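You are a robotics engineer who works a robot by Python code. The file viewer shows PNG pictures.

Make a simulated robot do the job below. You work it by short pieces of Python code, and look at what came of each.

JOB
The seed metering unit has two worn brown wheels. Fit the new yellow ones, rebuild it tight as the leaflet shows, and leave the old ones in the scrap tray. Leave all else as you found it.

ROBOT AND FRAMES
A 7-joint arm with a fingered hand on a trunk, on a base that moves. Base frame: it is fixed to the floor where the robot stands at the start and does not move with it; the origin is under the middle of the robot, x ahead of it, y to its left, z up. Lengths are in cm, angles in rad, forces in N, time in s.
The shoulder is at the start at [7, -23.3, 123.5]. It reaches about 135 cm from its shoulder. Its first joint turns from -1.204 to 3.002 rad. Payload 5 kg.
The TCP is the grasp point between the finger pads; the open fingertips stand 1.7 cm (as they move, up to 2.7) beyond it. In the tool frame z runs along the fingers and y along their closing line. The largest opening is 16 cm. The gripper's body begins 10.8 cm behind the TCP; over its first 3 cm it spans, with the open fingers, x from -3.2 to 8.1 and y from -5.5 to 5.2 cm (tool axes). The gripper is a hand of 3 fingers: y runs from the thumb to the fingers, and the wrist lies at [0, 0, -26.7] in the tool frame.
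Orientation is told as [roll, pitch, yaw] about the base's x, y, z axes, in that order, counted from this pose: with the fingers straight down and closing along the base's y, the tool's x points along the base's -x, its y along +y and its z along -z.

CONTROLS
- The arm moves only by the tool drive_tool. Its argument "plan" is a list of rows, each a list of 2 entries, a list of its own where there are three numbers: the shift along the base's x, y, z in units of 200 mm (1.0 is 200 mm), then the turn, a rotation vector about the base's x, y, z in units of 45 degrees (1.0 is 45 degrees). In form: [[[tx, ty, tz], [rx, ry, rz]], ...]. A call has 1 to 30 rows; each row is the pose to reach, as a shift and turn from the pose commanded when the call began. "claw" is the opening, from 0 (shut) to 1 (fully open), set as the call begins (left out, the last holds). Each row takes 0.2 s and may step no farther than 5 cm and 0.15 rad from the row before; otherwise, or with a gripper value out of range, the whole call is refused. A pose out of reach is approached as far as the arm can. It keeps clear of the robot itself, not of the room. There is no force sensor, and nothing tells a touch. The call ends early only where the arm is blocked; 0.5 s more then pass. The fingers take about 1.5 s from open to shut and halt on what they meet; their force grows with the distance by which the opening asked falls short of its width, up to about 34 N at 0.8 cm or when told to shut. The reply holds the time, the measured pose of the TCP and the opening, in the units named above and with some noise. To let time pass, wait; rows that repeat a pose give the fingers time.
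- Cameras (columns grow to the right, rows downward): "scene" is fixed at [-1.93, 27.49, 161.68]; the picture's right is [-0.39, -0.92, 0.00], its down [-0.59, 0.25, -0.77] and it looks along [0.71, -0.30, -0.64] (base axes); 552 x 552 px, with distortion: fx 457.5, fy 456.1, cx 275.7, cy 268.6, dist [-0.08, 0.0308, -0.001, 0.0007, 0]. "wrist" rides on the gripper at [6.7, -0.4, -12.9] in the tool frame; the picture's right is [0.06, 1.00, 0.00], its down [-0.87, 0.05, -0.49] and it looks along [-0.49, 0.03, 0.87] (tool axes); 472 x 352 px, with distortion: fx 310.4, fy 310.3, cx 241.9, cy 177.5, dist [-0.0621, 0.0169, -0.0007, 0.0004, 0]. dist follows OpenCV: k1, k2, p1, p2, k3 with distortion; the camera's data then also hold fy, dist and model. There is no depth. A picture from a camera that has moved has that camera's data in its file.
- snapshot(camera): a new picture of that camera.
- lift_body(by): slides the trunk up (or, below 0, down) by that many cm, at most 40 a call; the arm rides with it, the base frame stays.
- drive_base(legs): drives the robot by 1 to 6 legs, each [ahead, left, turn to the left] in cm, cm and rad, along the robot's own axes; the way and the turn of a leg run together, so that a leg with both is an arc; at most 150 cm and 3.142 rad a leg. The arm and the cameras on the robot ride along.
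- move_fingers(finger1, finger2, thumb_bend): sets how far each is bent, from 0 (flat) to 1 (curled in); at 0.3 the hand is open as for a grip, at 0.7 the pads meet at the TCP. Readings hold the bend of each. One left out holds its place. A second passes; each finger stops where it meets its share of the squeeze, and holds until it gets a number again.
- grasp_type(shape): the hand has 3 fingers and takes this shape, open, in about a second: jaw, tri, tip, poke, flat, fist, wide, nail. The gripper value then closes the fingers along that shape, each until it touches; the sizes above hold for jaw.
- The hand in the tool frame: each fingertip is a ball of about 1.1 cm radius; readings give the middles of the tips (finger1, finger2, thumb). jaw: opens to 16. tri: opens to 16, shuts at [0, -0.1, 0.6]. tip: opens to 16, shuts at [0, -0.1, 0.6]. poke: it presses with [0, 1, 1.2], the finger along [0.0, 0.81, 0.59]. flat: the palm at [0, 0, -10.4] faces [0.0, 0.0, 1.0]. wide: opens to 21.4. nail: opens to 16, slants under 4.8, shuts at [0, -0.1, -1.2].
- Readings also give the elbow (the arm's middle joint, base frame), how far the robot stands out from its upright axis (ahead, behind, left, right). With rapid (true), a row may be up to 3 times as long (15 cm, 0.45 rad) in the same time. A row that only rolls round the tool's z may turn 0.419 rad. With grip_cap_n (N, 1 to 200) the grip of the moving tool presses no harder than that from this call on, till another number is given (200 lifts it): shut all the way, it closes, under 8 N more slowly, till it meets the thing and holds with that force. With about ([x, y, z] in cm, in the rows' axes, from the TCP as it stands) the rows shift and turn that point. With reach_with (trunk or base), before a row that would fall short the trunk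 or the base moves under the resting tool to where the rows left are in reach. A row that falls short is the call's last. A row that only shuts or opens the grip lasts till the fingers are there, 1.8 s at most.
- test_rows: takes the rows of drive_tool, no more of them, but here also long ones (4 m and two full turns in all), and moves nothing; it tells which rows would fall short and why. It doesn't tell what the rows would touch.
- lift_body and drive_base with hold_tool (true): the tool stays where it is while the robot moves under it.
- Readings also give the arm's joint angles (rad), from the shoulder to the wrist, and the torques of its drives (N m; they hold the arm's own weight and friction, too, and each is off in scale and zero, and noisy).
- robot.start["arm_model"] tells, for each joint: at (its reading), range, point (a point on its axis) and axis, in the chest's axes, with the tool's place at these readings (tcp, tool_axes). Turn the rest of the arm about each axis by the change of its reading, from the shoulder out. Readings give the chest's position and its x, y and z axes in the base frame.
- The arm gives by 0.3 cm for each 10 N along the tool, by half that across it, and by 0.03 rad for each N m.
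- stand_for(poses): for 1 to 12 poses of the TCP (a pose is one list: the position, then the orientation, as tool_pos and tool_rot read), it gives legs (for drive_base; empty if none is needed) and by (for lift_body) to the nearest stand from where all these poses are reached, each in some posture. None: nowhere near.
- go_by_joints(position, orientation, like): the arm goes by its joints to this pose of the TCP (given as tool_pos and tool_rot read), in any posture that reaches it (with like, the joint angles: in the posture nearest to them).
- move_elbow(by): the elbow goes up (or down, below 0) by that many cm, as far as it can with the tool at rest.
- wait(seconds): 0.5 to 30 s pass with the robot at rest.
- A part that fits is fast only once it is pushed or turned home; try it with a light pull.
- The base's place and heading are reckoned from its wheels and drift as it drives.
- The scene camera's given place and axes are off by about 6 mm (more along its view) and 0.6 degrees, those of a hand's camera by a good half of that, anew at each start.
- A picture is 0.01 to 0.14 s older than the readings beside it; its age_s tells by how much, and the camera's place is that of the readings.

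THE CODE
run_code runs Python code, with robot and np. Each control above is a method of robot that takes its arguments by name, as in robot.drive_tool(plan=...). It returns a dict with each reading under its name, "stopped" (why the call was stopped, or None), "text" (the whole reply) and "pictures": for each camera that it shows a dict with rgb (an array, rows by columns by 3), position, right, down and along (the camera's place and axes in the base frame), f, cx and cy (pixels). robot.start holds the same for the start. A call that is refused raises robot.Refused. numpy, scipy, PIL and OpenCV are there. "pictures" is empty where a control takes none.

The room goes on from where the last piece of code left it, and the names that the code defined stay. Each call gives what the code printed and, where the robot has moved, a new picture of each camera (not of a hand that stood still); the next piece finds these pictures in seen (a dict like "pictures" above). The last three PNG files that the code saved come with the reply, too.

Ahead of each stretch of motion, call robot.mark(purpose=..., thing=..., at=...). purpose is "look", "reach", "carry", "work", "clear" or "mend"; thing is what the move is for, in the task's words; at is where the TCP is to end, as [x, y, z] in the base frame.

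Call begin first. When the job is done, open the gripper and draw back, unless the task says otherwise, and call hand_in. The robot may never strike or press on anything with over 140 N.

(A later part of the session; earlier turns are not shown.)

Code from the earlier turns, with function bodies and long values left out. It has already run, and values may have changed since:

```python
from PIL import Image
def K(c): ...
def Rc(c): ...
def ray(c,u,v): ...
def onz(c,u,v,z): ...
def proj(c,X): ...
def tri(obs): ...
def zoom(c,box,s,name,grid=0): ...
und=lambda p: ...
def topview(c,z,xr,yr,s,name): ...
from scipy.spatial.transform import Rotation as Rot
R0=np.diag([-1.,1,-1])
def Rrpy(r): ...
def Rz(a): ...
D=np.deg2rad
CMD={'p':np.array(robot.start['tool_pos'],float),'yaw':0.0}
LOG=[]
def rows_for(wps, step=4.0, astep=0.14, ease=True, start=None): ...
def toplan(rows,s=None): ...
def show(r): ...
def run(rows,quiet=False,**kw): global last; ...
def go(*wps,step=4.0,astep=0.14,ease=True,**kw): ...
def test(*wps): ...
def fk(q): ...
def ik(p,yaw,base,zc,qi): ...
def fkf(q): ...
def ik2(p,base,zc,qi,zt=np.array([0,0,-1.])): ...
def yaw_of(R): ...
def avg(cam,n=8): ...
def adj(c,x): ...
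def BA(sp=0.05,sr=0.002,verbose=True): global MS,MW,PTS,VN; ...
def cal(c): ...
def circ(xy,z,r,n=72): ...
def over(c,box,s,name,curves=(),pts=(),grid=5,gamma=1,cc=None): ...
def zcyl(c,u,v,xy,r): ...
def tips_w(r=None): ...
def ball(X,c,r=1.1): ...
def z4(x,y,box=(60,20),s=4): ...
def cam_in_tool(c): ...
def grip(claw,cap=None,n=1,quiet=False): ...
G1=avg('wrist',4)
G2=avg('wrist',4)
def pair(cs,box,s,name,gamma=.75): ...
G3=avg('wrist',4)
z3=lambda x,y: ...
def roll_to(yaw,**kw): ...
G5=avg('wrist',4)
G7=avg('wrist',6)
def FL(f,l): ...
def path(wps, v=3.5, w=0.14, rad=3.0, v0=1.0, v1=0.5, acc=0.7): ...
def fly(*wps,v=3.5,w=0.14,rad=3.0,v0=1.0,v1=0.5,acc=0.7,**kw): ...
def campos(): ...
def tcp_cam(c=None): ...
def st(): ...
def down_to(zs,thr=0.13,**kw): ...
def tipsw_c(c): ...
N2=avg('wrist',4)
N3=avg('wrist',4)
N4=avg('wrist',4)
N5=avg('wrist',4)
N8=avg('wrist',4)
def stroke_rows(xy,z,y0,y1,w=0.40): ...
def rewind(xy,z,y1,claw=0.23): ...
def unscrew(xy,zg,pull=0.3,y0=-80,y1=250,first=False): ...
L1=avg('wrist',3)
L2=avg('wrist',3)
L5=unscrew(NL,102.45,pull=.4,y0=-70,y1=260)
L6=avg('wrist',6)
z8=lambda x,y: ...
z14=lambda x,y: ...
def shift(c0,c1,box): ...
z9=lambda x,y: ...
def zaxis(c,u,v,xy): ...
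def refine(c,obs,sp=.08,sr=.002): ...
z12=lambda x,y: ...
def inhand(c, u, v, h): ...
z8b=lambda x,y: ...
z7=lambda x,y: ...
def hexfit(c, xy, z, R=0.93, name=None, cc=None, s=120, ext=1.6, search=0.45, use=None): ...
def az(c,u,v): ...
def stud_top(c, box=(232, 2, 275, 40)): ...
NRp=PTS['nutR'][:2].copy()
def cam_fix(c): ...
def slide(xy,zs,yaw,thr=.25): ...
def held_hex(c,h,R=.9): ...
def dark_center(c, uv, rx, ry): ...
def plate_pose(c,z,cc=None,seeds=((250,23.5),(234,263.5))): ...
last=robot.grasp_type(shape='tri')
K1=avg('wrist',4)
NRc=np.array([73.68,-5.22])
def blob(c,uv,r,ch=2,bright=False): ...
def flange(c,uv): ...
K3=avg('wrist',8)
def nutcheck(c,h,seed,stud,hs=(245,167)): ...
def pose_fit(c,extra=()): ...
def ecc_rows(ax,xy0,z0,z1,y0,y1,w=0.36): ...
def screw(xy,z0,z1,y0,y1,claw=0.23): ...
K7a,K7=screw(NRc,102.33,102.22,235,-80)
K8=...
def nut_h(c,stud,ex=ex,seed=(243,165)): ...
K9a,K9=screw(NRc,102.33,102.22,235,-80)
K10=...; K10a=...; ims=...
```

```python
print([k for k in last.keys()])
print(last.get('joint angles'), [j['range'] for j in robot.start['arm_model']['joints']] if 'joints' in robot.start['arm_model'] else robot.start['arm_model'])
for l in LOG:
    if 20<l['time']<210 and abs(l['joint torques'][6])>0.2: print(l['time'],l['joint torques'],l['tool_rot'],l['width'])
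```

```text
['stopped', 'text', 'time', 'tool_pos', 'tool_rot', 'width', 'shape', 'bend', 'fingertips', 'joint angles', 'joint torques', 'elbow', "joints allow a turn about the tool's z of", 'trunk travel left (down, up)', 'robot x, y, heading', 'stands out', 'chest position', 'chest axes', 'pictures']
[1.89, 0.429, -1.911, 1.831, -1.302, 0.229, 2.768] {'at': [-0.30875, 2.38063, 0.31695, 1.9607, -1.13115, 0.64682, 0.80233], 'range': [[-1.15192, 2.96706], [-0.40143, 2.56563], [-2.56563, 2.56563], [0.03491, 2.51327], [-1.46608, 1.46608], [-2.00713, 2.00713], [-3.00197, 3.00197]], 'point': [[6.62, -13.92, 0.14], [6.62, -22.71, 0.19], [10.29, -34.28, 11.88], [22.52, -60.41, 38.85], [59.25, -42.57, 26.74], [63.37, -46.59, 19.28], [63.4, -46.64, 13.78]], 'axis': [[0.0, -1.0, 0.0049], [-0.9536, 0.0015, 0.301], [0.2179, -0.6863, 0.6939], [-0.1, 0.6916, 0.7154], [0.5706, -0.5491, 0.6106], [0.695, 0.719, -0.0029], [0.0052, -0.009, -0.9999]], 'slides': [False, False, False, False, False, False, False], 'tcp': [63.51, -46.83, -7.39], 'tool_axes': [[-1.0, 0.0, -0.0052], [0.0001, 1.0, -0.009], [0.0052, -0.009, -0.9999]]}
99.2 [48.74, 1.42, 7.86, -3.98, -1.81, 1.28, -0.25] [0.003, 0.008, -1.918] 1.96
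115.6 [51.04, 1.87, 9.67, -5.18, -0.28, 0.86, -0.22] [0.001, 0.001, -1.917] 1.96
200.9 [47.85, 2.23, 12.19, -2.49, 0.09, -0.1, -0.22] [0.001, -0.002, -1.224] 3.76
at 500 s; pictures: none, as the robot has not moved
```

```python
def lobes(c,uv=None):
    # orientation (deg mod 45, base frame) of the nut's lobes from its top face outline
    from scipy.ndimage import map_coordinates
    cc=cal(c);p,R=tcp_cam(c);hb=blob(c,(243,165),10)[0];z=p[2]-0.45;X=onz(cc,*hb,z)
    a=c['rgb'].astype(float);th=np.deg2rad(np.arange(0,360,3));rs=np.arange(0.9,1.8,.01);ref=np.array([map_coordinates(a[...,k],proj(cc,X+0.8*np.c_[np.cos(th),np.sin(th),0*th])[:,::-1].T,order=1).mean() for k in range(3)])
    rr=[]
    for t in th:
        P=proj(cc,X+np.c_[rs*np.cos(t),rs*np.sin(t),0*rs]);col=np.array([map_coordinates(a[...,k],P[:,::-1].T,order=1) for k in range(3)]).T
        d=np.abs(col[:,2]-col[:,0]-(ref[2]-ref[0]))+.5*np.abs(col[:,2]-ref[2]);k=np.argmax(d>45);rr.append(rs[k])
    rr=np.array(rr);med=np.median(rr);w=np.abs(rr-med)<.12
    A=np.c_[np.ones(len(th)),np.cos(th),np.sin(th),np.cos(8*th),np.sin(8*th)][w];s=np.linalg.lstsq(A,rr[w],rcond=None)[0]
    return round(np.rad2deg(np.arctan2(s[4],s[3]))/8%45,1),round(np.hypot(*s[3:]),3)
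print([lobes(c) for c in (K7,K8,K9,K10a,K10)])
rewind(NRc,102.27,-25);Z0=avg('wrist',3);print('open',lobes(Z0))
grip(0.0,quiet=True);st();Zs=[avg('wrist',3)];print(lobes(Zs[-1]))
for yv in (-33,-41,-49):
    run([np.r_[NRc,102.25,D(yv)]]*2,quiet=True);st();Zs.append(avg('wrist',3));print(yv,lobes(Zs[-1]))
pair(Zs,(205,120,285,205),4,'a.png',gamma=.6)
```

```text
[(np.float64(43.4), np.float64(0.042)), (np.float64(0.5), np.float64(0.044)), (np.float64(1.8), np.float64(0.042)), (np.float64(41.7), np.float64(0.031)), (np.float64(7.3), np.float64(0.058))]
open (np.float64(6.4), np.float64(0.047))
   tcp_cam [ 73.764  -5.134 102.342] d [0.084 0.086 0.072] rpy [  0.13   0.09 -24.89] tq [49.68, 0.44, 11.67, -3.98, -0.35, 0.27, -0.17] w 2.08
(np.float64(5.6), np.float64(0.03))
   tcp_cam [ 73.606  -5.192 102.253] d [-0.074  0.028  0.003] rpy [  0.25   0.09 -32.45] tq [50.28, -0.96, 10.76, -3.9, 0.53, 0.77, 0.24] w 2.04
-33 (np.float64(9.7), np.float64(0.029))
   tcp_cam [ 73.731  -4.972 102.235] d [ 0.051  0.248 -0.015] rpy [  0.13   0.23 -40.29] tq [50.43, 1.86, 10.43, -4.36, -0.77, -0.87, 0.21] w 2.07
-41 (np.float64(5.4), np.float64(0.038))
   tcp_cam [ 73.457  -5.126 102.28 ] d [-0.223  0.094  0.03 ] rpy [  0.13  -0.06 -48.06] tq [49.79, 2.06, 8.96, -5.0, -1.94, -1.38, 0.37] w 2.01
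-49 (np.float64(2.3), np.float64(0.04))
at 506 s; pictures: scene, wrist, a.png
```

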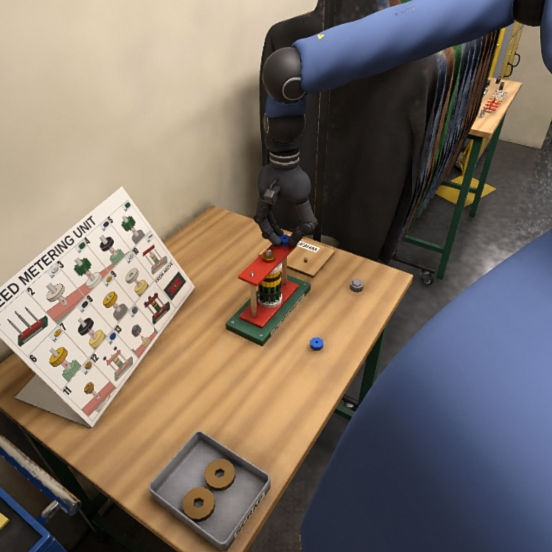

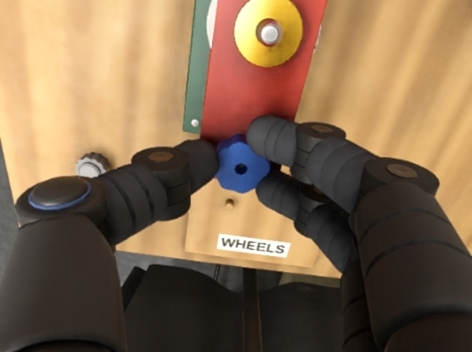

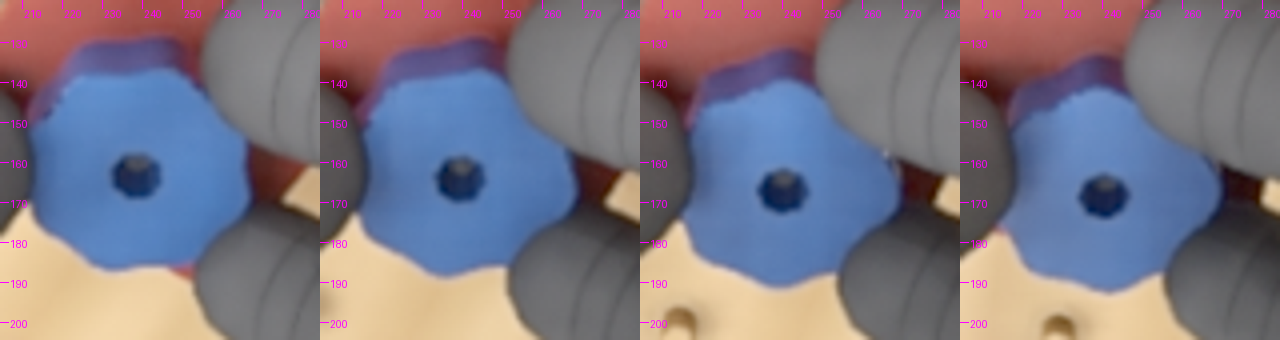

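```python
Zs=[]
for yv in (-58,-67,-76):
    run([np.r_[NRc,102.25,D(yv)]]*2,quiet=True);st();Zs.append(avg('wrist',3));print(yv,lobes(Zs[-1]))
robot.mark(purpose='clear',thing='blue nut',at=[73.68,-5.22,106.5])
run([np.r_[NRc,102.3,D(-76)]]*3,claw=0.25,quiet=True);st()
Z1=avg('wrist',5);print('open',lobes(Z1))
pair(Zs+[Z1],(205,120,285,205),4,'a.png',gamma=.6)
def topview(c,X,r=2.4,n=360):
    from scipy.ndimage import map_coordinates
    cc=cal(c);g=np.linspace(-r,r,n);yy,xx=np.meshgrid(-g,-g)
    P=proj(cc,np.c_[X[0]+xx.ravel(),X[1]+yy.ravel(),np.full(n*n,X[2])])
    return np.stack([map_coordinates(c['rgb'][...,k].astype(float),P[:,::-1].T,order=3).reshape(n,n) for k in range(3)],2).clip(0,255).astype(np.uint8)
def nutview(c,z=101.75):
    return topview(c,onz(cal(c),*blob(c,(241,165),10)[0],z))
Image.fromarray(np.hstack([nutview(c) for c in (K10,Z0,Z1)])).save('b.png')
```

```text
tcp_cam [ 73.545  -4.95  102.288] d [-0.135  0.27   0.038] rpy [  0.14  -0.05 -57.11] tq [49.34, 2.93, 8.81, -4.03, -2.36, -0.57, 0.49] w 2.01
-58 (np.float64(38.9), np.float64(0.033))
   tcp_cam [ 73.539  -4.967 102.225] d [-0.141  0.253 -0.025] rpy [ -0.08   0.22 -65.98] tq [50.03, 3.77, 8.51, -4.14, -2.63, -0.69, 0.29] w 2.01
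-67 (np.float64(31.7), np.float64(0.042))
   tcp_cam [ 73.556  -4.972 102.325] d [-0.124  0.248  0.075] rpy [ -0.15   0.39 -74.86] tq [49.99, 4.31, 7.96, -4.02, -2.98, -0.38, 0.49] w 1.99
-76 (np.float64(24.0), np.float64(0.037))
   tcp_cam [ 73.707  -5.256 102.377] d [ 0.027 -0.036  0.077] rpy [ -0.09   0.29 -75.84] tq [50.53, 0.93, 11.29, -2.64, -0.05, -0.03, -0.13] w 4.01
open (np.float64(26.5), np.float64(0.051))
at 509 s; pictures: scene, wrist, a.png, b.png
```

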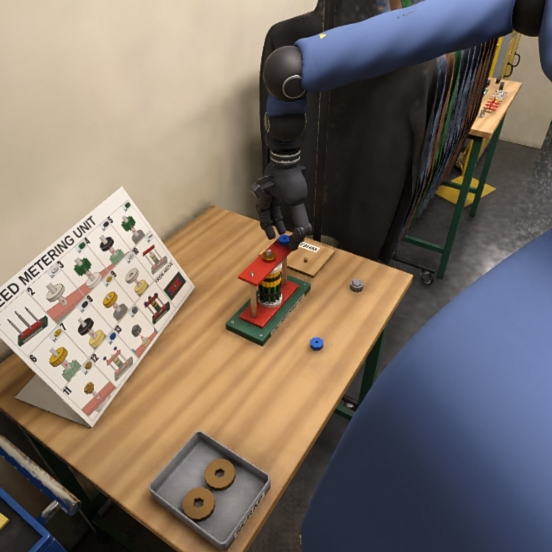

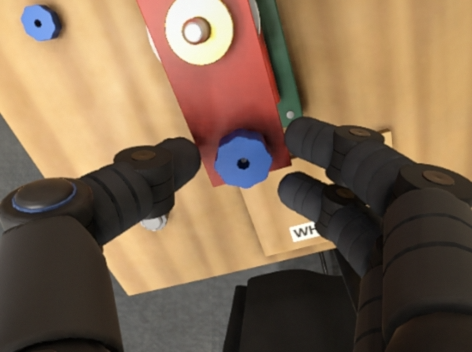

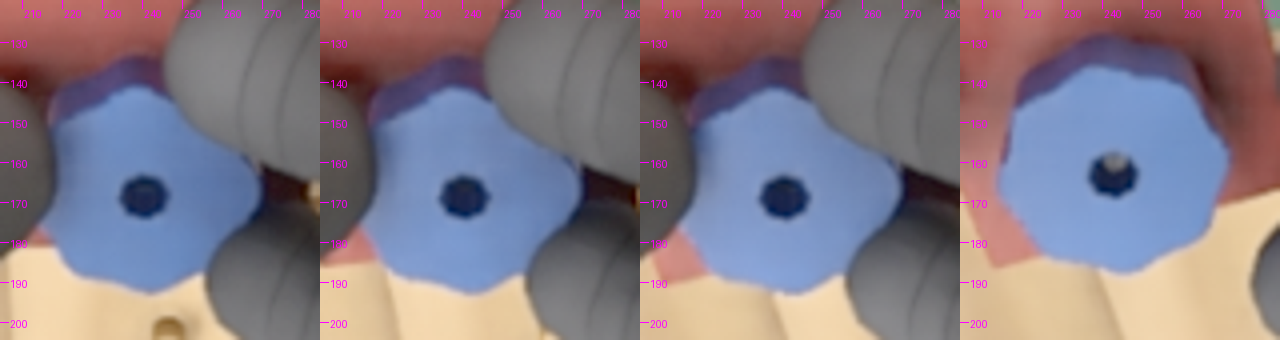

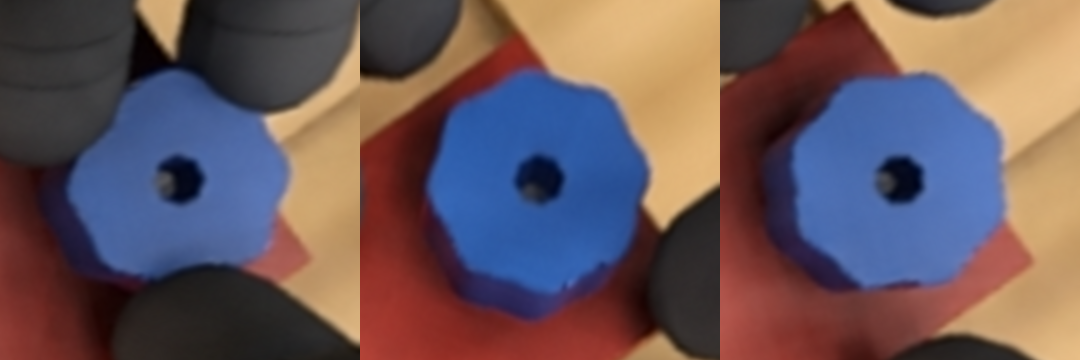

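```python
robot.mark(purpose='work',thing='blue nut',at=[73.68,-5.22,102.25])
def tq7(n=1):
    return last['joint torques'][6]
def snug(xy,z,y0,y1,step=16,stop=True,seed=None):
    out=[];prev=None;still=0
    for yv in np.arange(y0-step,y1-.1,-step):
        c0=np.rad2deg(CMD['yaw'])
        run([np.r_[xy,z,D(yv)]]*2,quiet=True);c=avg('wrist',3);out.append(c);lb=lobes(c)[0]
        ya=np.rad2deg(Rot.from_matrix(tcp_cam(c)[1]@R0.T).as_euler('xyz'))[2]
        print('yaw %.0f lag %.2f lobes %.1f'%(yv,(ya-yv+180)%360-180,lb),'tq',last['joint torques'][3:],'w',last['width'],last['stopped'])
        if last['stopped'] or abs(tq7())>1.1: break
    return out
rewind(NRc,102.3,41.5,claw=0.23);grip(0.0,quiet=True);st();print(lobes(avg('wrist',3)))
Zs=snug(NRc,102.27,41.5,-40)
pair(Zs,(205,120,285,205),3,'a.png',gamma=.6)
```

```text
tcp_cam [ 73.654  -5.031 102.091] d [-0.026  0.189 -0.209] rpy [ 0.25  0.2  41.59] tq [49.53, 0.73, 9.32, -5.27, -0.35, -0.49, -0.17] w 1.92
(np.float64(24.9), np.float64(0.038))
yaw 26 lag 0.67 lobes 26.8 tq [-6.47, 0.7, -1.08, 0.18] w 1.91 None
yaw 10 lag 0.74 lobes 19.0 tq [-7.34, 1.31, -2.75, 0.38] w 1.84 None
yaw -6 lag 0.69 lobes 24.5 tq [-8.98, 0.72, -5.3, 0.32] w 1.73 None
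yaw -22 lag 0.87 lobes 23.3 tq [-11.31, -1.1, -7.09, 0.27] w 1.64 None
yaw -38 lag 0.42 lobes 34.7 tq [-8.87, -1.25, -5.72, 0.2] w 1.56 None
at 517 s; pictures: scene, wrist, a.png
```

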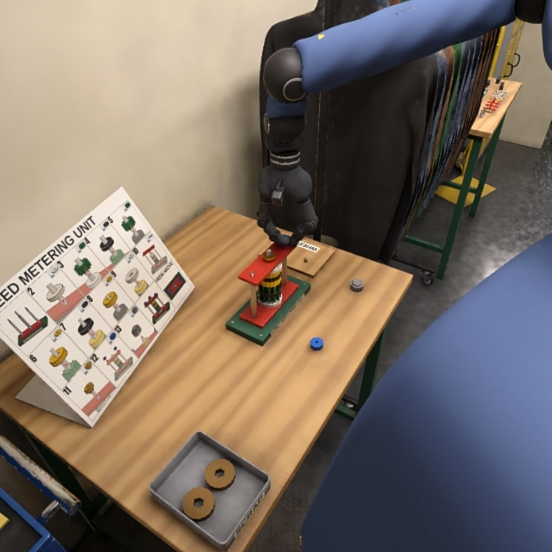

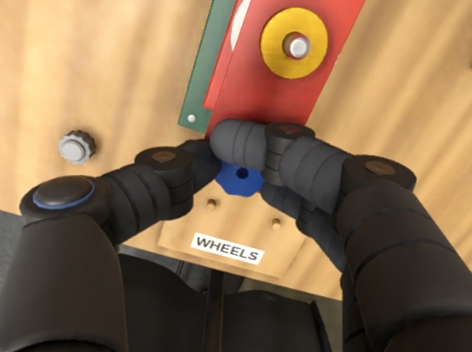

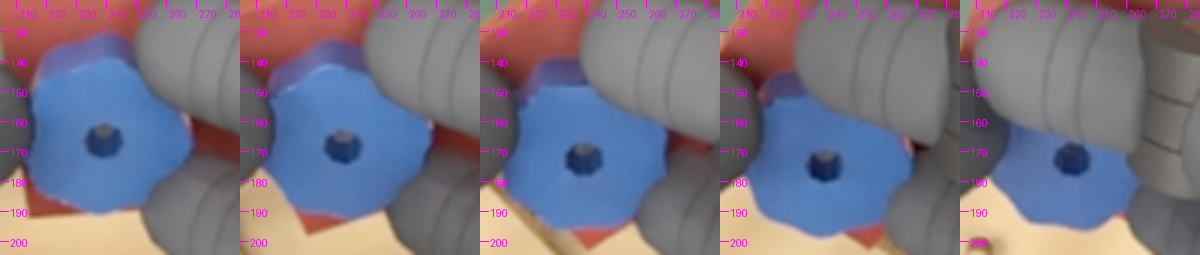

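```python
robot.mark(purpose='clear',thing='blue nut',at=[73.68,-5.22,106.5])
print(last['fingertips'])
run([np.r_[NRc,102.3,CMD['yaw']]]*4,claw=0.25,quiet=True);st();print(last['fingertips'])
Z2=avg('wrist',5);print('open',lobes(Z2))
Image.fromarray(np.hstack([nutview(c) for c in (Z0,Z1,Z2)])).save('b.png')
```

```text
[[1.5, -0.47, -0.2], [-1.46, 2.05, 0.75], [0.04, -2.15, 0.43]]
   tcp_cam [ 73.63   -5.258 102.186] d [-0.05  -0.038 -0.114] rpy [ -0.12   0.12 -38.46] tq [49.8, -0.84, 12.07, -3.79, 0.25, 0.12, -0.03] w 4.04
[[1.56, 3.06, 0.61], [-1.46, 3.1, 0.61], [-0.06, -3.18, 0.53]]
open (np.float64(22.7), np.float64(0.049))
at 518 s; pictures: scene, wrist, b.png
```

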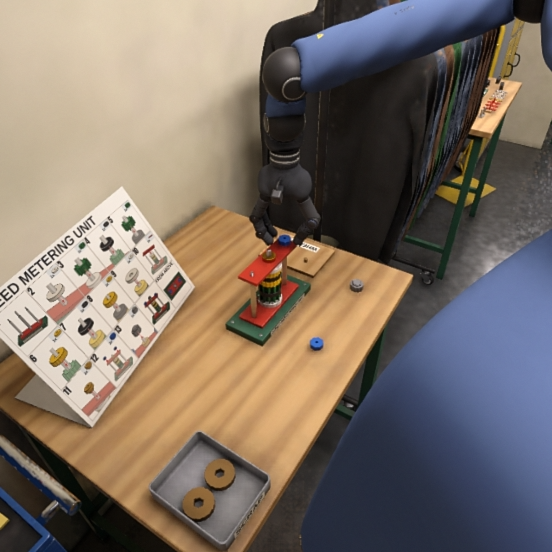

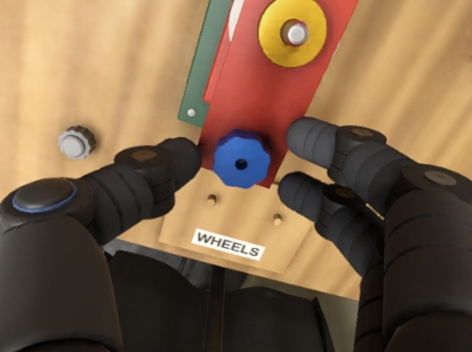

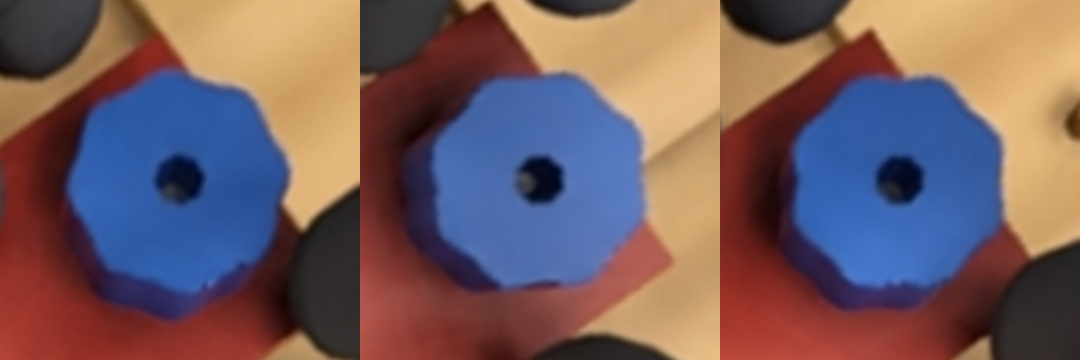

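```python
for n in ['N2','N3','N4','L1','L2']:
    c=globals()[n];ya=np.rad2deg(c['cmd'][3]);lb=lobes(c)[0];print(n,round(ya),lb,'rel',round((lb-ya)%45,1),c['last']['fingertips'],c['last']['joint torques'][3:])
pair([N2,N3,N4,L1,L2],(200,110,290,210),3,'a.png',gamma=.6)
pair([G1,G2,G3,G5,G7],(195,110,295,210),3,'b.png',gamma=.6)
```

```text
N2 -80 17.2 rel 7.2 [[1.53, 1.66, 0.64], [-1.47, 1.87, 0.59], [-0.02, -2.33, 0.44]] [-4.04, 0.31, -0.51, 0.01]
N3 10 17.8 rel 7.8 [[1.53, 1.55, 0.46], [-1.46, 1.79, 0.62], [-0.01, -2.21, 0.47]] [-4.81, 2.57, -0.12, -0.08]
N4 255 35.6 rel 5.6 [[1.53, 1.62, 0.63], [-1.46, 1.79, 0.62], [-0.01, -2.26, 0.39]] [-4.18, -0.46, 1.38, 0.13]
L1 -70 18.0 rel 43.0 [[1.49, 1.66, 0.74], [-1.52, 2.1, 0.63], [-0.03, -2.51, 0.5]] [-2.86, -0.05, 0.23, -0.18]
L2 260 35.0 rel 0.0 [[1.53, 1.44, 0.54], [-1.56, 1.86, 0.56], [-0.04, -2.26, 0.38]] [-4.17, -2.0, 0.54, -0.04]
at 518 s; pictures: a.png, b.png
```

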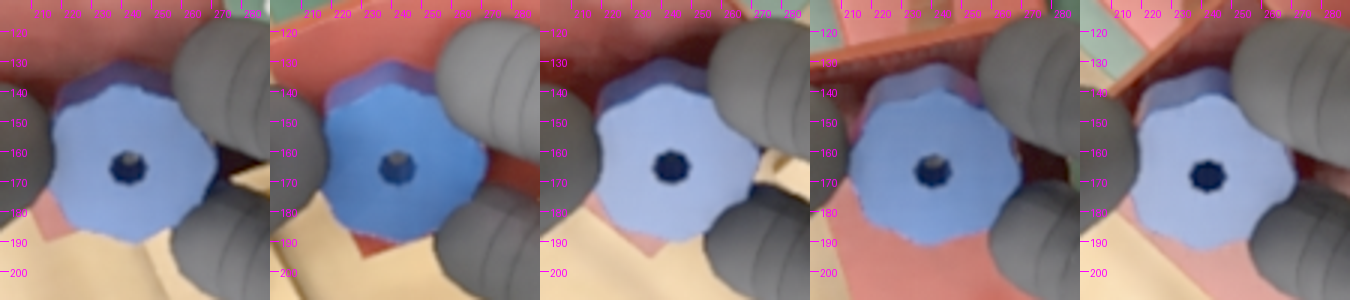

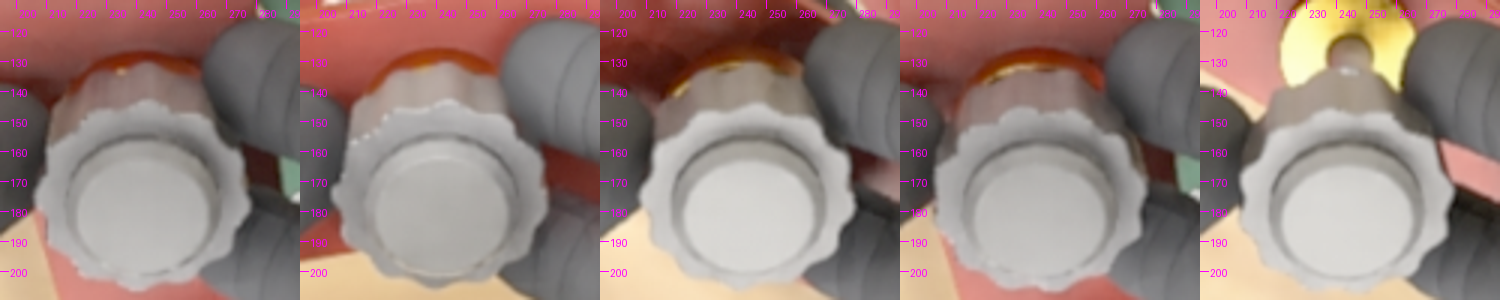

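```python
n2=onz(cal(K1),*blob(K1,(230.5,274),7)[0],86.62)[:2];print(n2)
A2=np.array([55.08,-5.05])
robot.mark(purpose='reach',thing='second blue nut',at=[*A2,86.88])
fly((*NRc,106.5,-25),(62,-7.5,106,65),(*A2,99,115),(*A2,90.0,125),claw=0.27,v=3.5,v1=0.8,quiet=True);st()
M1=avg('wrist',4)
pair([K1,M1],(190,100,300,220),5,'a.png')
hb=blob(M1,(241,140),9);print(hb, inhand(M1,*hb[0],86.62-90.05))
```

```text
[54.762 -4.669]
   tcp_cam [55.038 -4.868 90.004] d [-0.042  0.182  0.004] rpy [ -0.03   0.16 124.98] tq [44.1, 0.59, 8.49, -0.32, 0.07, 0.16, 0.01] w 4.32
(array([239.144, 143.615]), np.float64(5.036050861981769)) (array([-0.051,  0.167]), array([-0.176, -0.052,  3.429]))
at 524 s; pictures: scene, wrist, a.png
```

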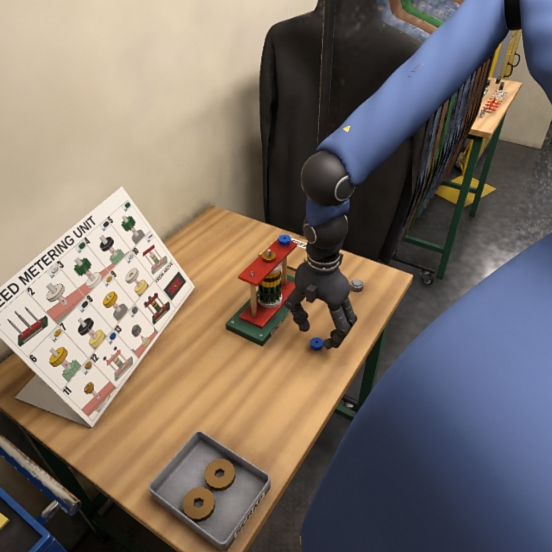

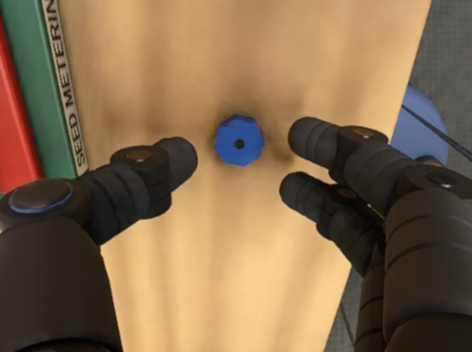

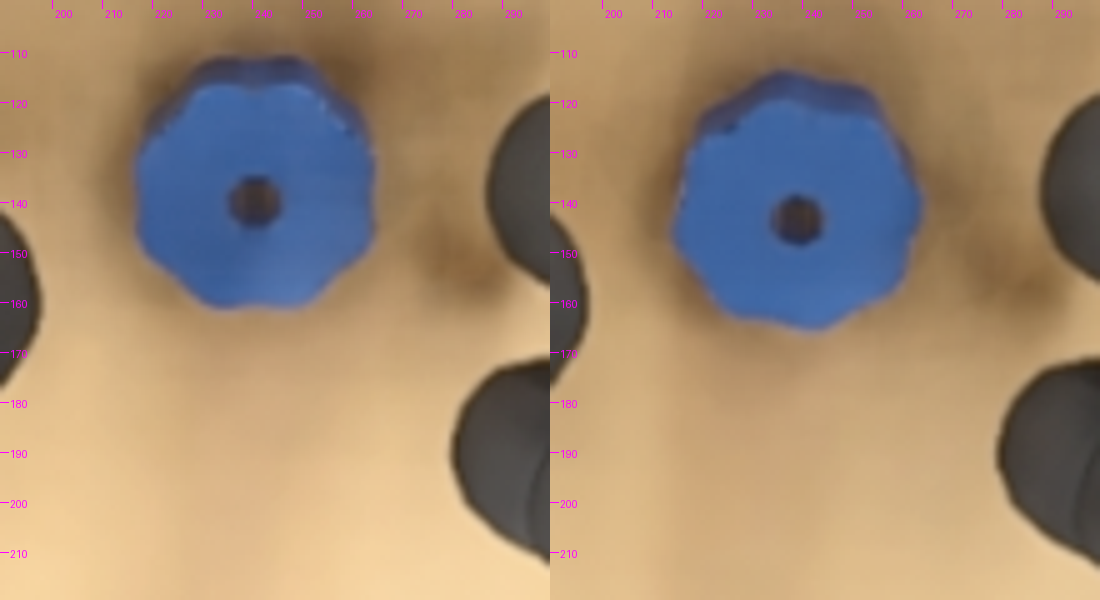

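```python
A2=A2+np.array([-0.051,0.167])*0.5
go((*A2,86.88,112),step=1.4,claw=0.24,quiet=True);st()
grip(0.0,quiet=True);st();print(last['fingertips'])
M2=avg('wrist',3);print(blob(M2,(244,167),10))
if 1.7<last['width']<2.4:
    robot.mark(purpose='carry',thing='second blue nut',at=[66.13,5.49,102.4])
    NLc=np.array([66.13,5.49])
    fly((*A2,92,120),(*A2,104,180),(61,0.5,106.5,225),(*NLc,106.4,255),(*NLc,105.6,260),v=3.5,v1=0.5,quiet=True);st();print(last['fingertips'])
    M3=avg('wrist',8)
    pair([M2,L6,M3],(195,100,295,220),4,'a.png')
```

```text
tcp_cam [54.969 -4.831 86.89 ] d [-0.085  0.135  0.01 ] rpy [  0.09  -0.06 111.95] tq [44.21, 0.1, 8.98, 1.22, 0.0, 0.03, -0.18] w 3.81
   tcp_cam [54.974 -4.826 86.911] d [-0.08   0.14   0.031] rpy [  0.04  -0.07 112.  ] tq [44.55, 1.02, 9.41, -0.05, 0.02, 0.19, -0.05] w 2.28
[[1.45, 2.15, 0.62], [-1.58, 2.26, 0.57], [-0.03, -2.46, 0.53]]
(array([245.243, 166.239]), np.float64(5.949029700191852))
   tcp_cam [ 65.981   5.52  105.564] d [-0.149  0.03  -0.036] rpy [ -0.05   0.31 -99.86] tq [45.59, 4.23, 9.25, -5.43, 0.11, -0.21, -0.17] w 2.04
[[1.53, 1.72, 0.7], [-1.51, 2.02, 0.62], [0.0, -2.06, 0.42]]
at 532 s; pictures: scene, wrist, a.png
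```

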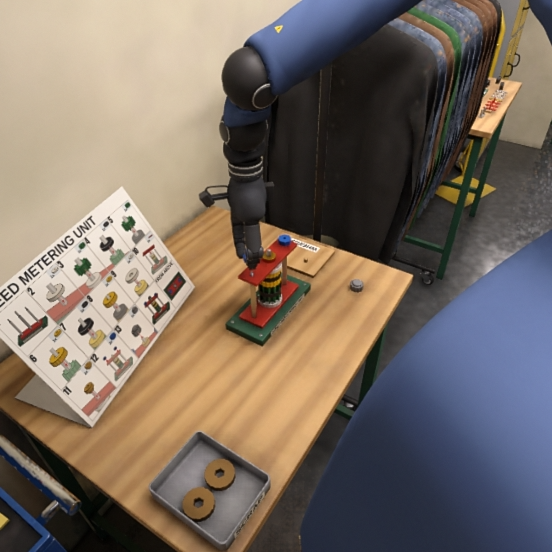

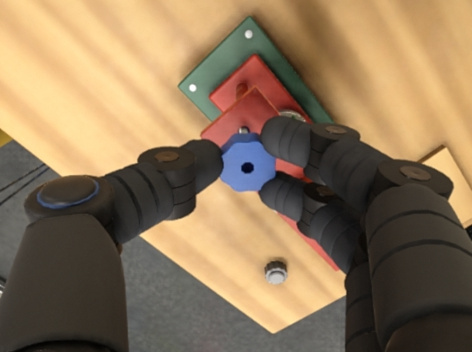

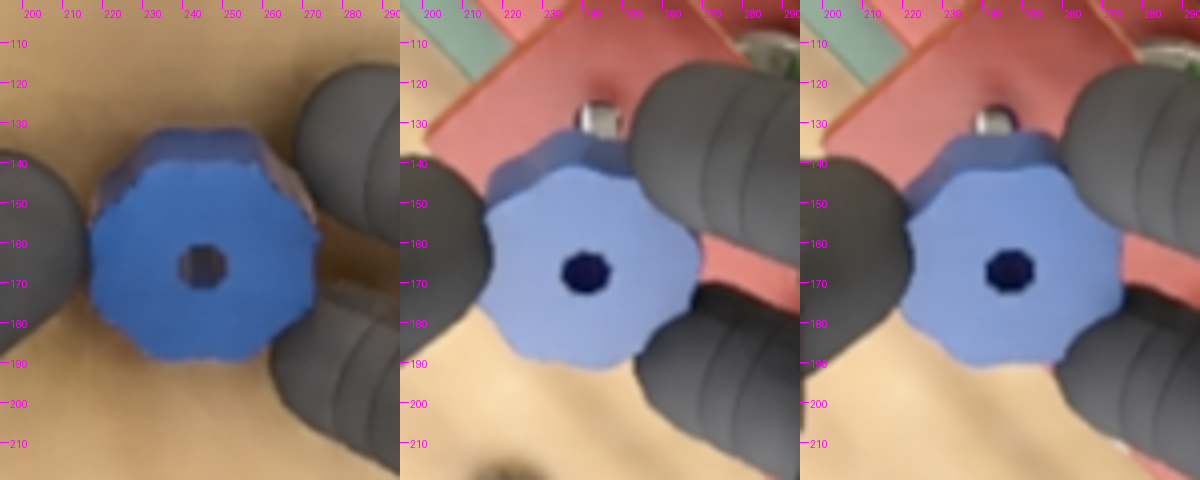

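```python
def pose_pts(c,feat):
    cc0=cal(c);obs=[(X,blob(c,proj(cc0,X)[0],r,ch,br)[0]) for X,r,br,ch in feat]
    return obs
for n in ['L5','L6','M3']:
    c=globals()[n];obs=pose_pts(c,[(PTS['sBL'],7,True,None),(PTS['sFL'],7,True,None)])
    cc=refine(c,obs);p,R=tcp_cam(c);hb=blob(c,(244,167),10);z=c['cmd'][2]-0.22
    print(n,p,hb,'nut',onz(cc,*hb[0],z),[o[1] for o in obs])
    if n!='L5': over(c,(225,115,262,180),14,'o_%s.png'%n,[circ(NLc,100.15,0.4),circ(NLc,100.15,0.29),circ(NLc,101.4,0.29)],cc=cc)
pair([K3,M3],(232,118,256,138),24,'a.png')
```

```text
refine [ 0.041 -0.086 -0.016] [-0.094 -0.041 -0.027] res [-0.   0.   0.1 -0.2]
L5 [ 66.069   5.462 102.908] (array([241.168, 168.037]), np.float64(5.879191459558065)) nut [ 66.157   5.414 102.63 ] [array([248.505,  34.735]), array([187.719,  92.883])]
 refine [ 0.036 -0.     0.002] [ 0.    -0.039 -0.017] res [ 0.  0.  0. -0.]
L6 [ 65.929   5.599 105.843] (array([240.996, 167.889]), np.float64(5.827852206722004)) nut [ 65.992   5.445 105.58 ] [array([249.251,  32.799]), array([193.671,  86.204])]
 refine [ 0.044 -0.031 -0.016] [-0.041 -0.047 -0.018] res [ 0.1 -0.1  0.   0. ]
M3 [ 65.981   5.52  105.564] (array([247.079, 167.449]), np.float64(5.893645957717766)) nut [ 66.368   5.444 105.38 ] [array([248.091,  33.828]), array([192.213,  87.459])]
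at 532 s; pictures: o_L6.png, o_M3.png, a.png
```

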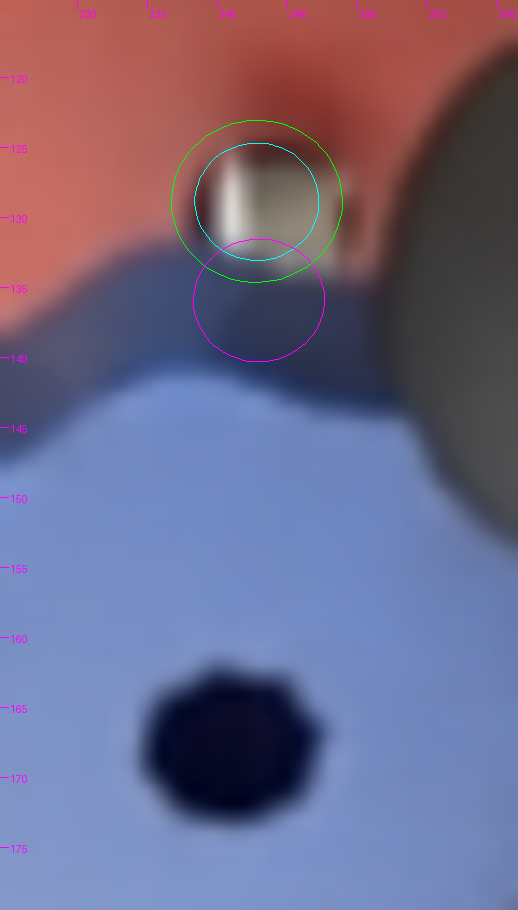

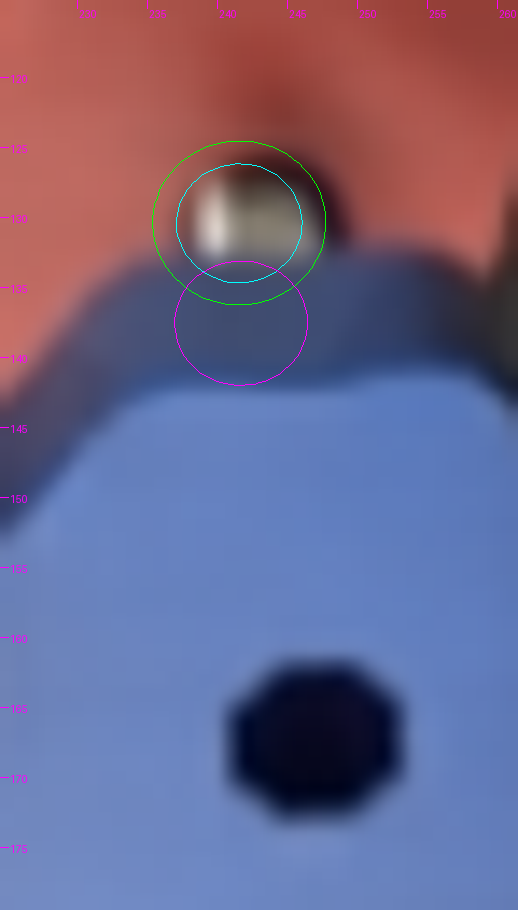

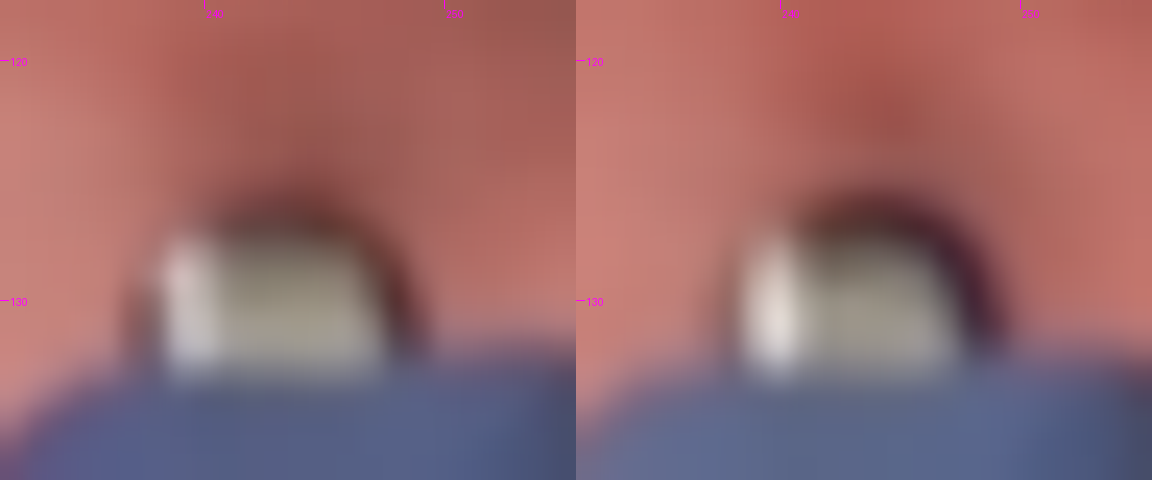

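```python
R2=NLc+np.array([-0.22,-0.06])
go((*R2,103.7,260),step=0.8,quiet=True);st()
M4=avg('wrist',8)
def nutL(c):
    obs=pose_pts(c,[(PTS['sBL'],7,True,None),(PTS['sFL'],7,True,None)])
    cc=refine(c,obs);hb=blob(c,(244,167),10);return onz(cc,*hb[0],c['cmd'][2]-0.22)[:2],hb[0]
print(nutL(M4),nutL(L5))
pair([L5,M4],(170,20,310,200),4,'a.png')
```

```text
tcp_cam [ 65.833   5.401 103.671] d [-0.077 -0.029 -0.029] rpy [ -0.1    0.26 -99.9 ] tq [45.18, 4.45, 8.5, -5.23, 0.07, 0.11, -0.06] w 2.04
 refine [ 0.006 -0.069 -0.031] [-0.081 -0.013  0.012] res [-0.1 -0.2  0.1  0.1]
 refine [ 0.041 -0.086 -0.016] [-0.094 -0.041 -0.027] res [-0.   0.   0.1 -0.2]
(array([66.18 ,  5.381]), array([247.105, 167.454])) (array([66.157,  5.414]), array([241.168, 168.037]))
at 533 s; pictures: scene, wrist, a.png
```

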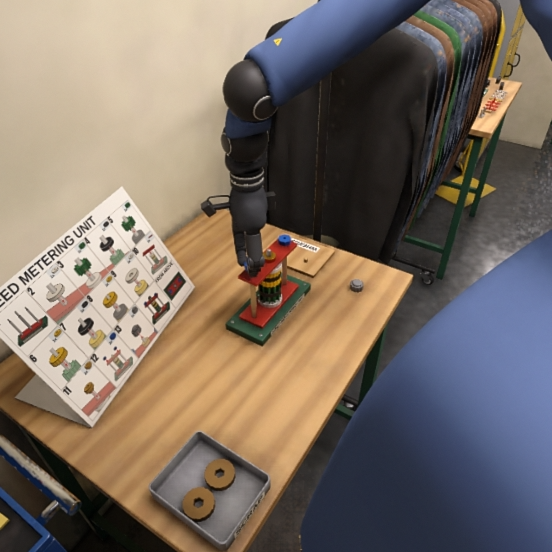

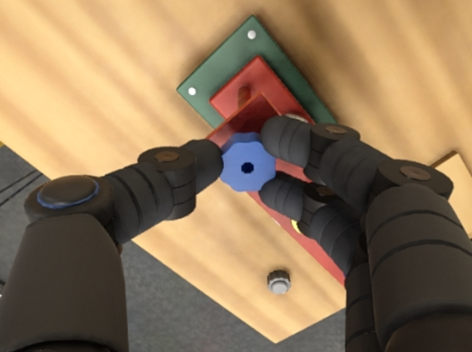

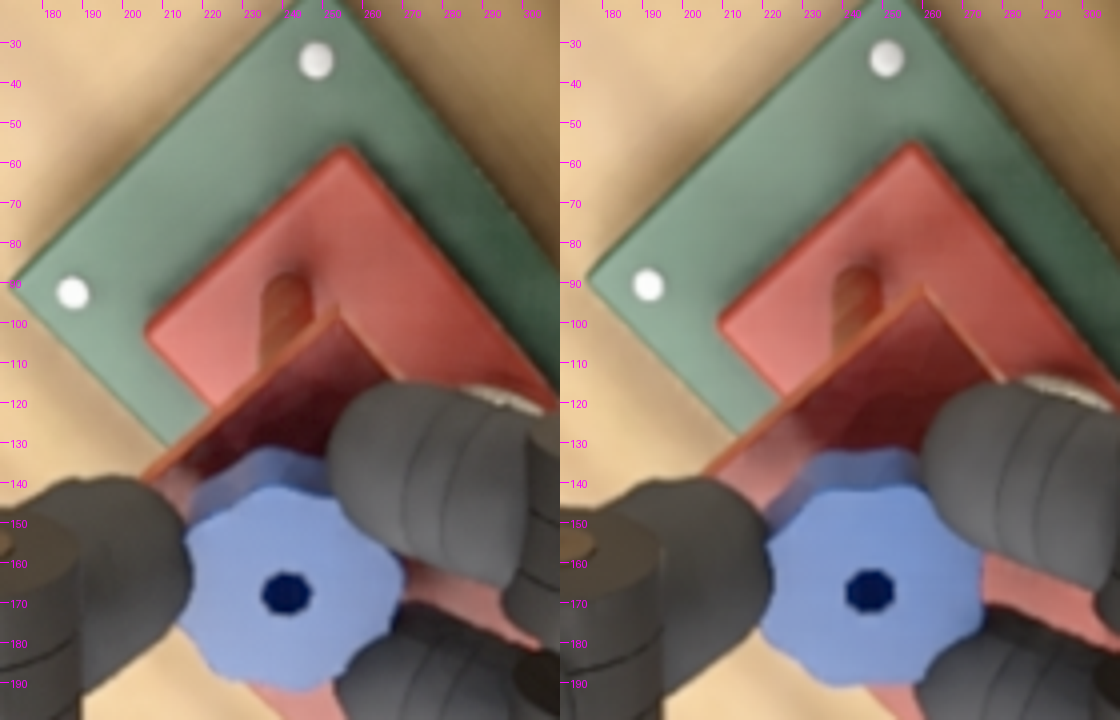

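```python
R2=R2+np.array([-0.01,0.02])
ok=slide(R2,[103.0,102.65,102.3],260,thr=.25);print(ok,last['fingertips'])
M5=avg('wrist',4);print(blob(M5,(246,167),10))
ims=[M5]
if ok and abs(blob(M5,(246,167),10)[0][1]-167.4)<1.2:
    robot.mark(purpose='work',thing='second blue nut',at=[66.13,5.49,102.25])
    run([np.r_[R2,102.22,D(260)]]+ecc_rows(NLc,R2,102.22,102.15,260,-70),rapid=True,quiet=True);st();print(last['fingertips'],last['time'],last['joint angles'])
    M6=avg('wrist',4);ims.append(M6);print(lobes(M6))
pair(ims,(190,100,300,220),4,'a.png',gamma=.6)
```

```text
103.0   tcp_cam [ 65.927   5.325 102.938] d [ 0.027 -0.125 -0.062] rpy [  0.04   0.21 -99.85] tq [46.12, 4.05, 8.9, -5.15, 0.17, -0.11, -0.14] w 2.01
102.65   tcp_cam [ 65.822   5.364 102.554] d [-0.078 -0.086 -0.096] rpy [ -0.03   0.23 -99.85] tq [46.42, 3.37, 8.7, -4.6, 0.29, -0.02, -0.02] w 2.01
102.3   tcp_cam [ 65.881   5.509 102.24 ] d [-0.019  0.059 -0.06 ] rpy [  0.15   0.2  -99.86] tq [45.18, 2.43, 10.13, -2.67, 0.74, 0.94, 0.09] w 1.99
True [[1.53, 1.72, 0.7], [-1.51, 2.02, 0.62], [0.0, -2.12, 0.42]]
(array([246.149, 167.34 ]), np.float64(5.9619731692941285))
   tcp_cam [ 65.968   5.156 102.155] d [ 0.018 -0.184  0.005] rpy [  0.14  -0.11 -69.8 ] tq [46.08, 2.18, 11.01, -2.8, 0.65, 0.54, -0.1] w 1.92
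[[1.52, 1.66, 0.64], [-1.54, 1.9, 0.46], [0.0, -2.12, 0.42]] 539.8 [1.895, 0.279, -1.874, 1.929, -1.267, 0.211, 2.854]
(np.float64(7.2), np.float64(0.04))
at 540 s; pictures: scene, wrist, a.png
```

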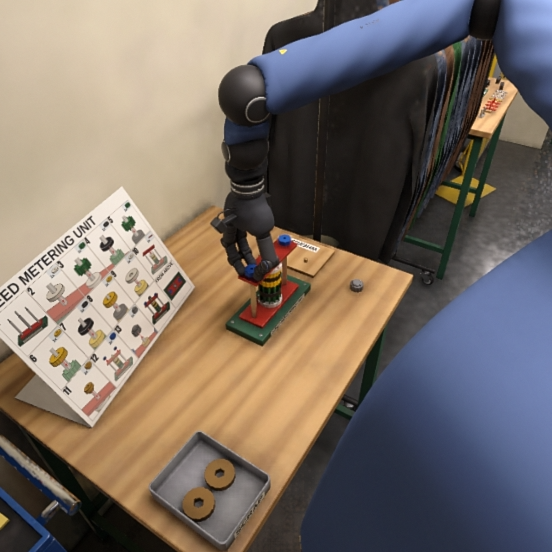

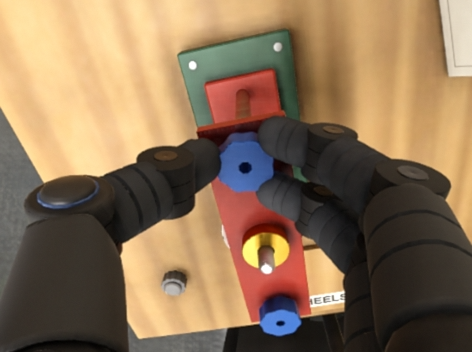

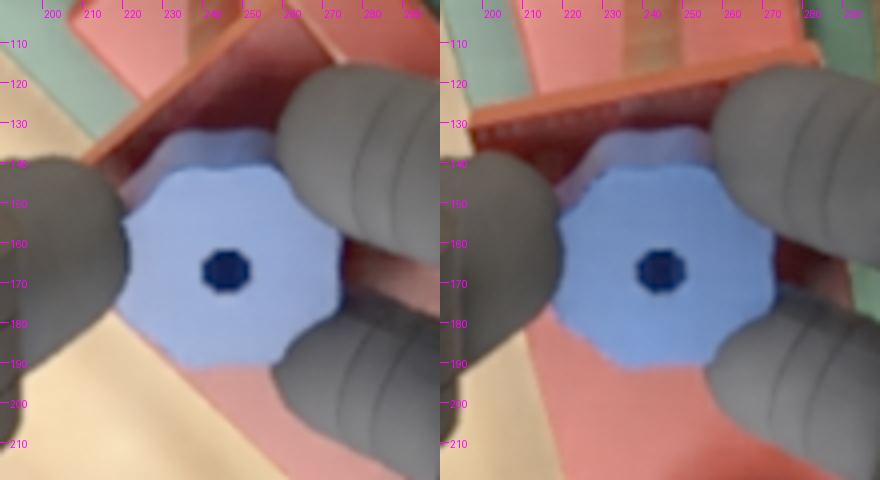

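```python
ims=[]
for k in range(3):
    a,b=screw(NLc,102.33,102.22,245,-70);ims.append(b);print(lobes(a),lobes(b))
    if abs(last['joint torques'][6])>0.25 or last['stopped']: break
M7=ims[-1]
pair([L1]+ims,(228,150,258,180),10,'a.png',gamma=.5)
pair([L1]+ims,(205,120,285,205),4,'b.png',gamma=.6)
```

```text
tcp_cam [ 66.      5.458 102.141] d [-0.13  -0.032 -0.189] rpy [  -0.07   -0.08 -115.32] tq [45.24, 5.45, 6.55, -5.9, -0.19, -0.35, 0.1] w 1.84
   tcp_cam [ 66.04    5.365 102.12 ] d [-0.09  -0.125 -0.1  ] rpy [ -0.01  -0.41 -70.34] tq [51.96, 2.4, 14.49, -4.04, 1.28, -0.57, -0.28] w 1.88
t 549.2 sink 0.02 [[1.53, 1.74, 0.54], [-1.43, 1.87, 0.64], [0.0, -2.18, 0.37]] None
(np.float64(4.8), np.float64(0.041)) (np.float64(7.7), np.float64(0.044))
at 549 s; pictures: scene, wrist, a.png, b.png
```

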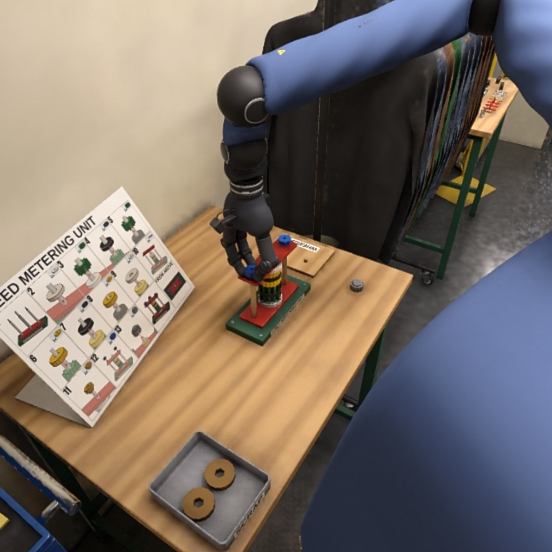

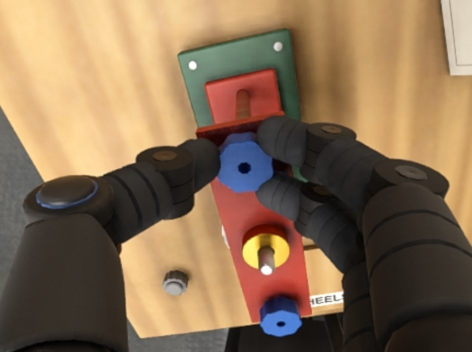

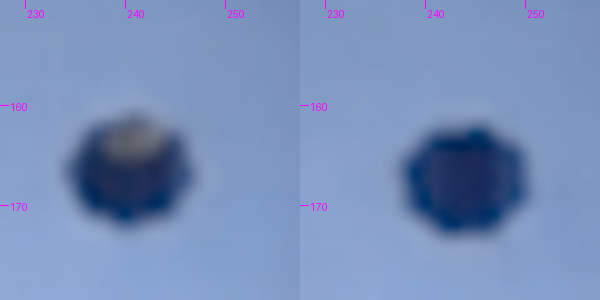

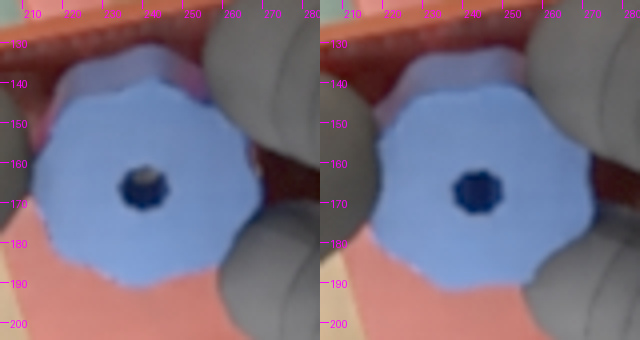

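```python
ims=[]
for k in range(2):
    a,b=screw(NLc,102.33,102.2,245,-70);ims.append(b);print(lobes(a),lobes(b))
    if last['joint torques'][6]>0.22 or last['stopped']: break
M8=ims[-1]
pair([L1]+ims,(228,150,258,180),10,'a.png',gamma=.5)
pair([L1]+ims,(205,120,285,205),4,'b.png',gamma=.6)
```

```text
tcp_cam [ 66.159   5.513 102.428] d [0.029 0.023 0.098] rpy [   0.14   -0.05 -115.01] tq [43.6, 5.35, 6.77, -4.94, 0.25, 0.39, 0.05] w 2.23
   tcp_cam [ 66.096   5.465 102.268] d [-0.034 -0.025  0.068] rpy [ -0.15  -0.22 -70.15] tq [48.68, 1.2, 12.81, -3.42, 1.25, 0.54, -0.08] w 2.14
t 558.6 sink 0.16 [[1.51, 1.48, 0.54], [-1.55, 1.74, 0.48], [0.0, -2.27, 0.39]] None
(np.float64(6.2), np.float64(0.051)) (np.float64(11.5), np.float64(0.044))
   tcp_cam [ 66.093   5.543 102.361] d [-0.037  0.053  0.031] rpy [   0.02    0.09 -115.06] tq [46.52, 6.84, 7.08, -5.88, -0.19, -0.49, -0.08] w 1.97
   tcp_cam [ 66.009   5.267 102.182] d [-0.121 -0.223 -0.018] rpy [ -0.22  -0.26 -70.2 ] tq [48.91, 1.55, 11.73, -4.11, 1.01, -2.28, -0.05] w 2.03
t 568.2 sink 0.18 [[1.45, 1.6, 0.51], [-1.55, 1.8, 0.47], [0.1, -2.17, 0.4]] None
(np.float64(9.4), np.float64(0.041)) (np.float64(11.6), np.float64(0.041))
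at 568 s; pictures: scene, wrist, a.png, b.png
```

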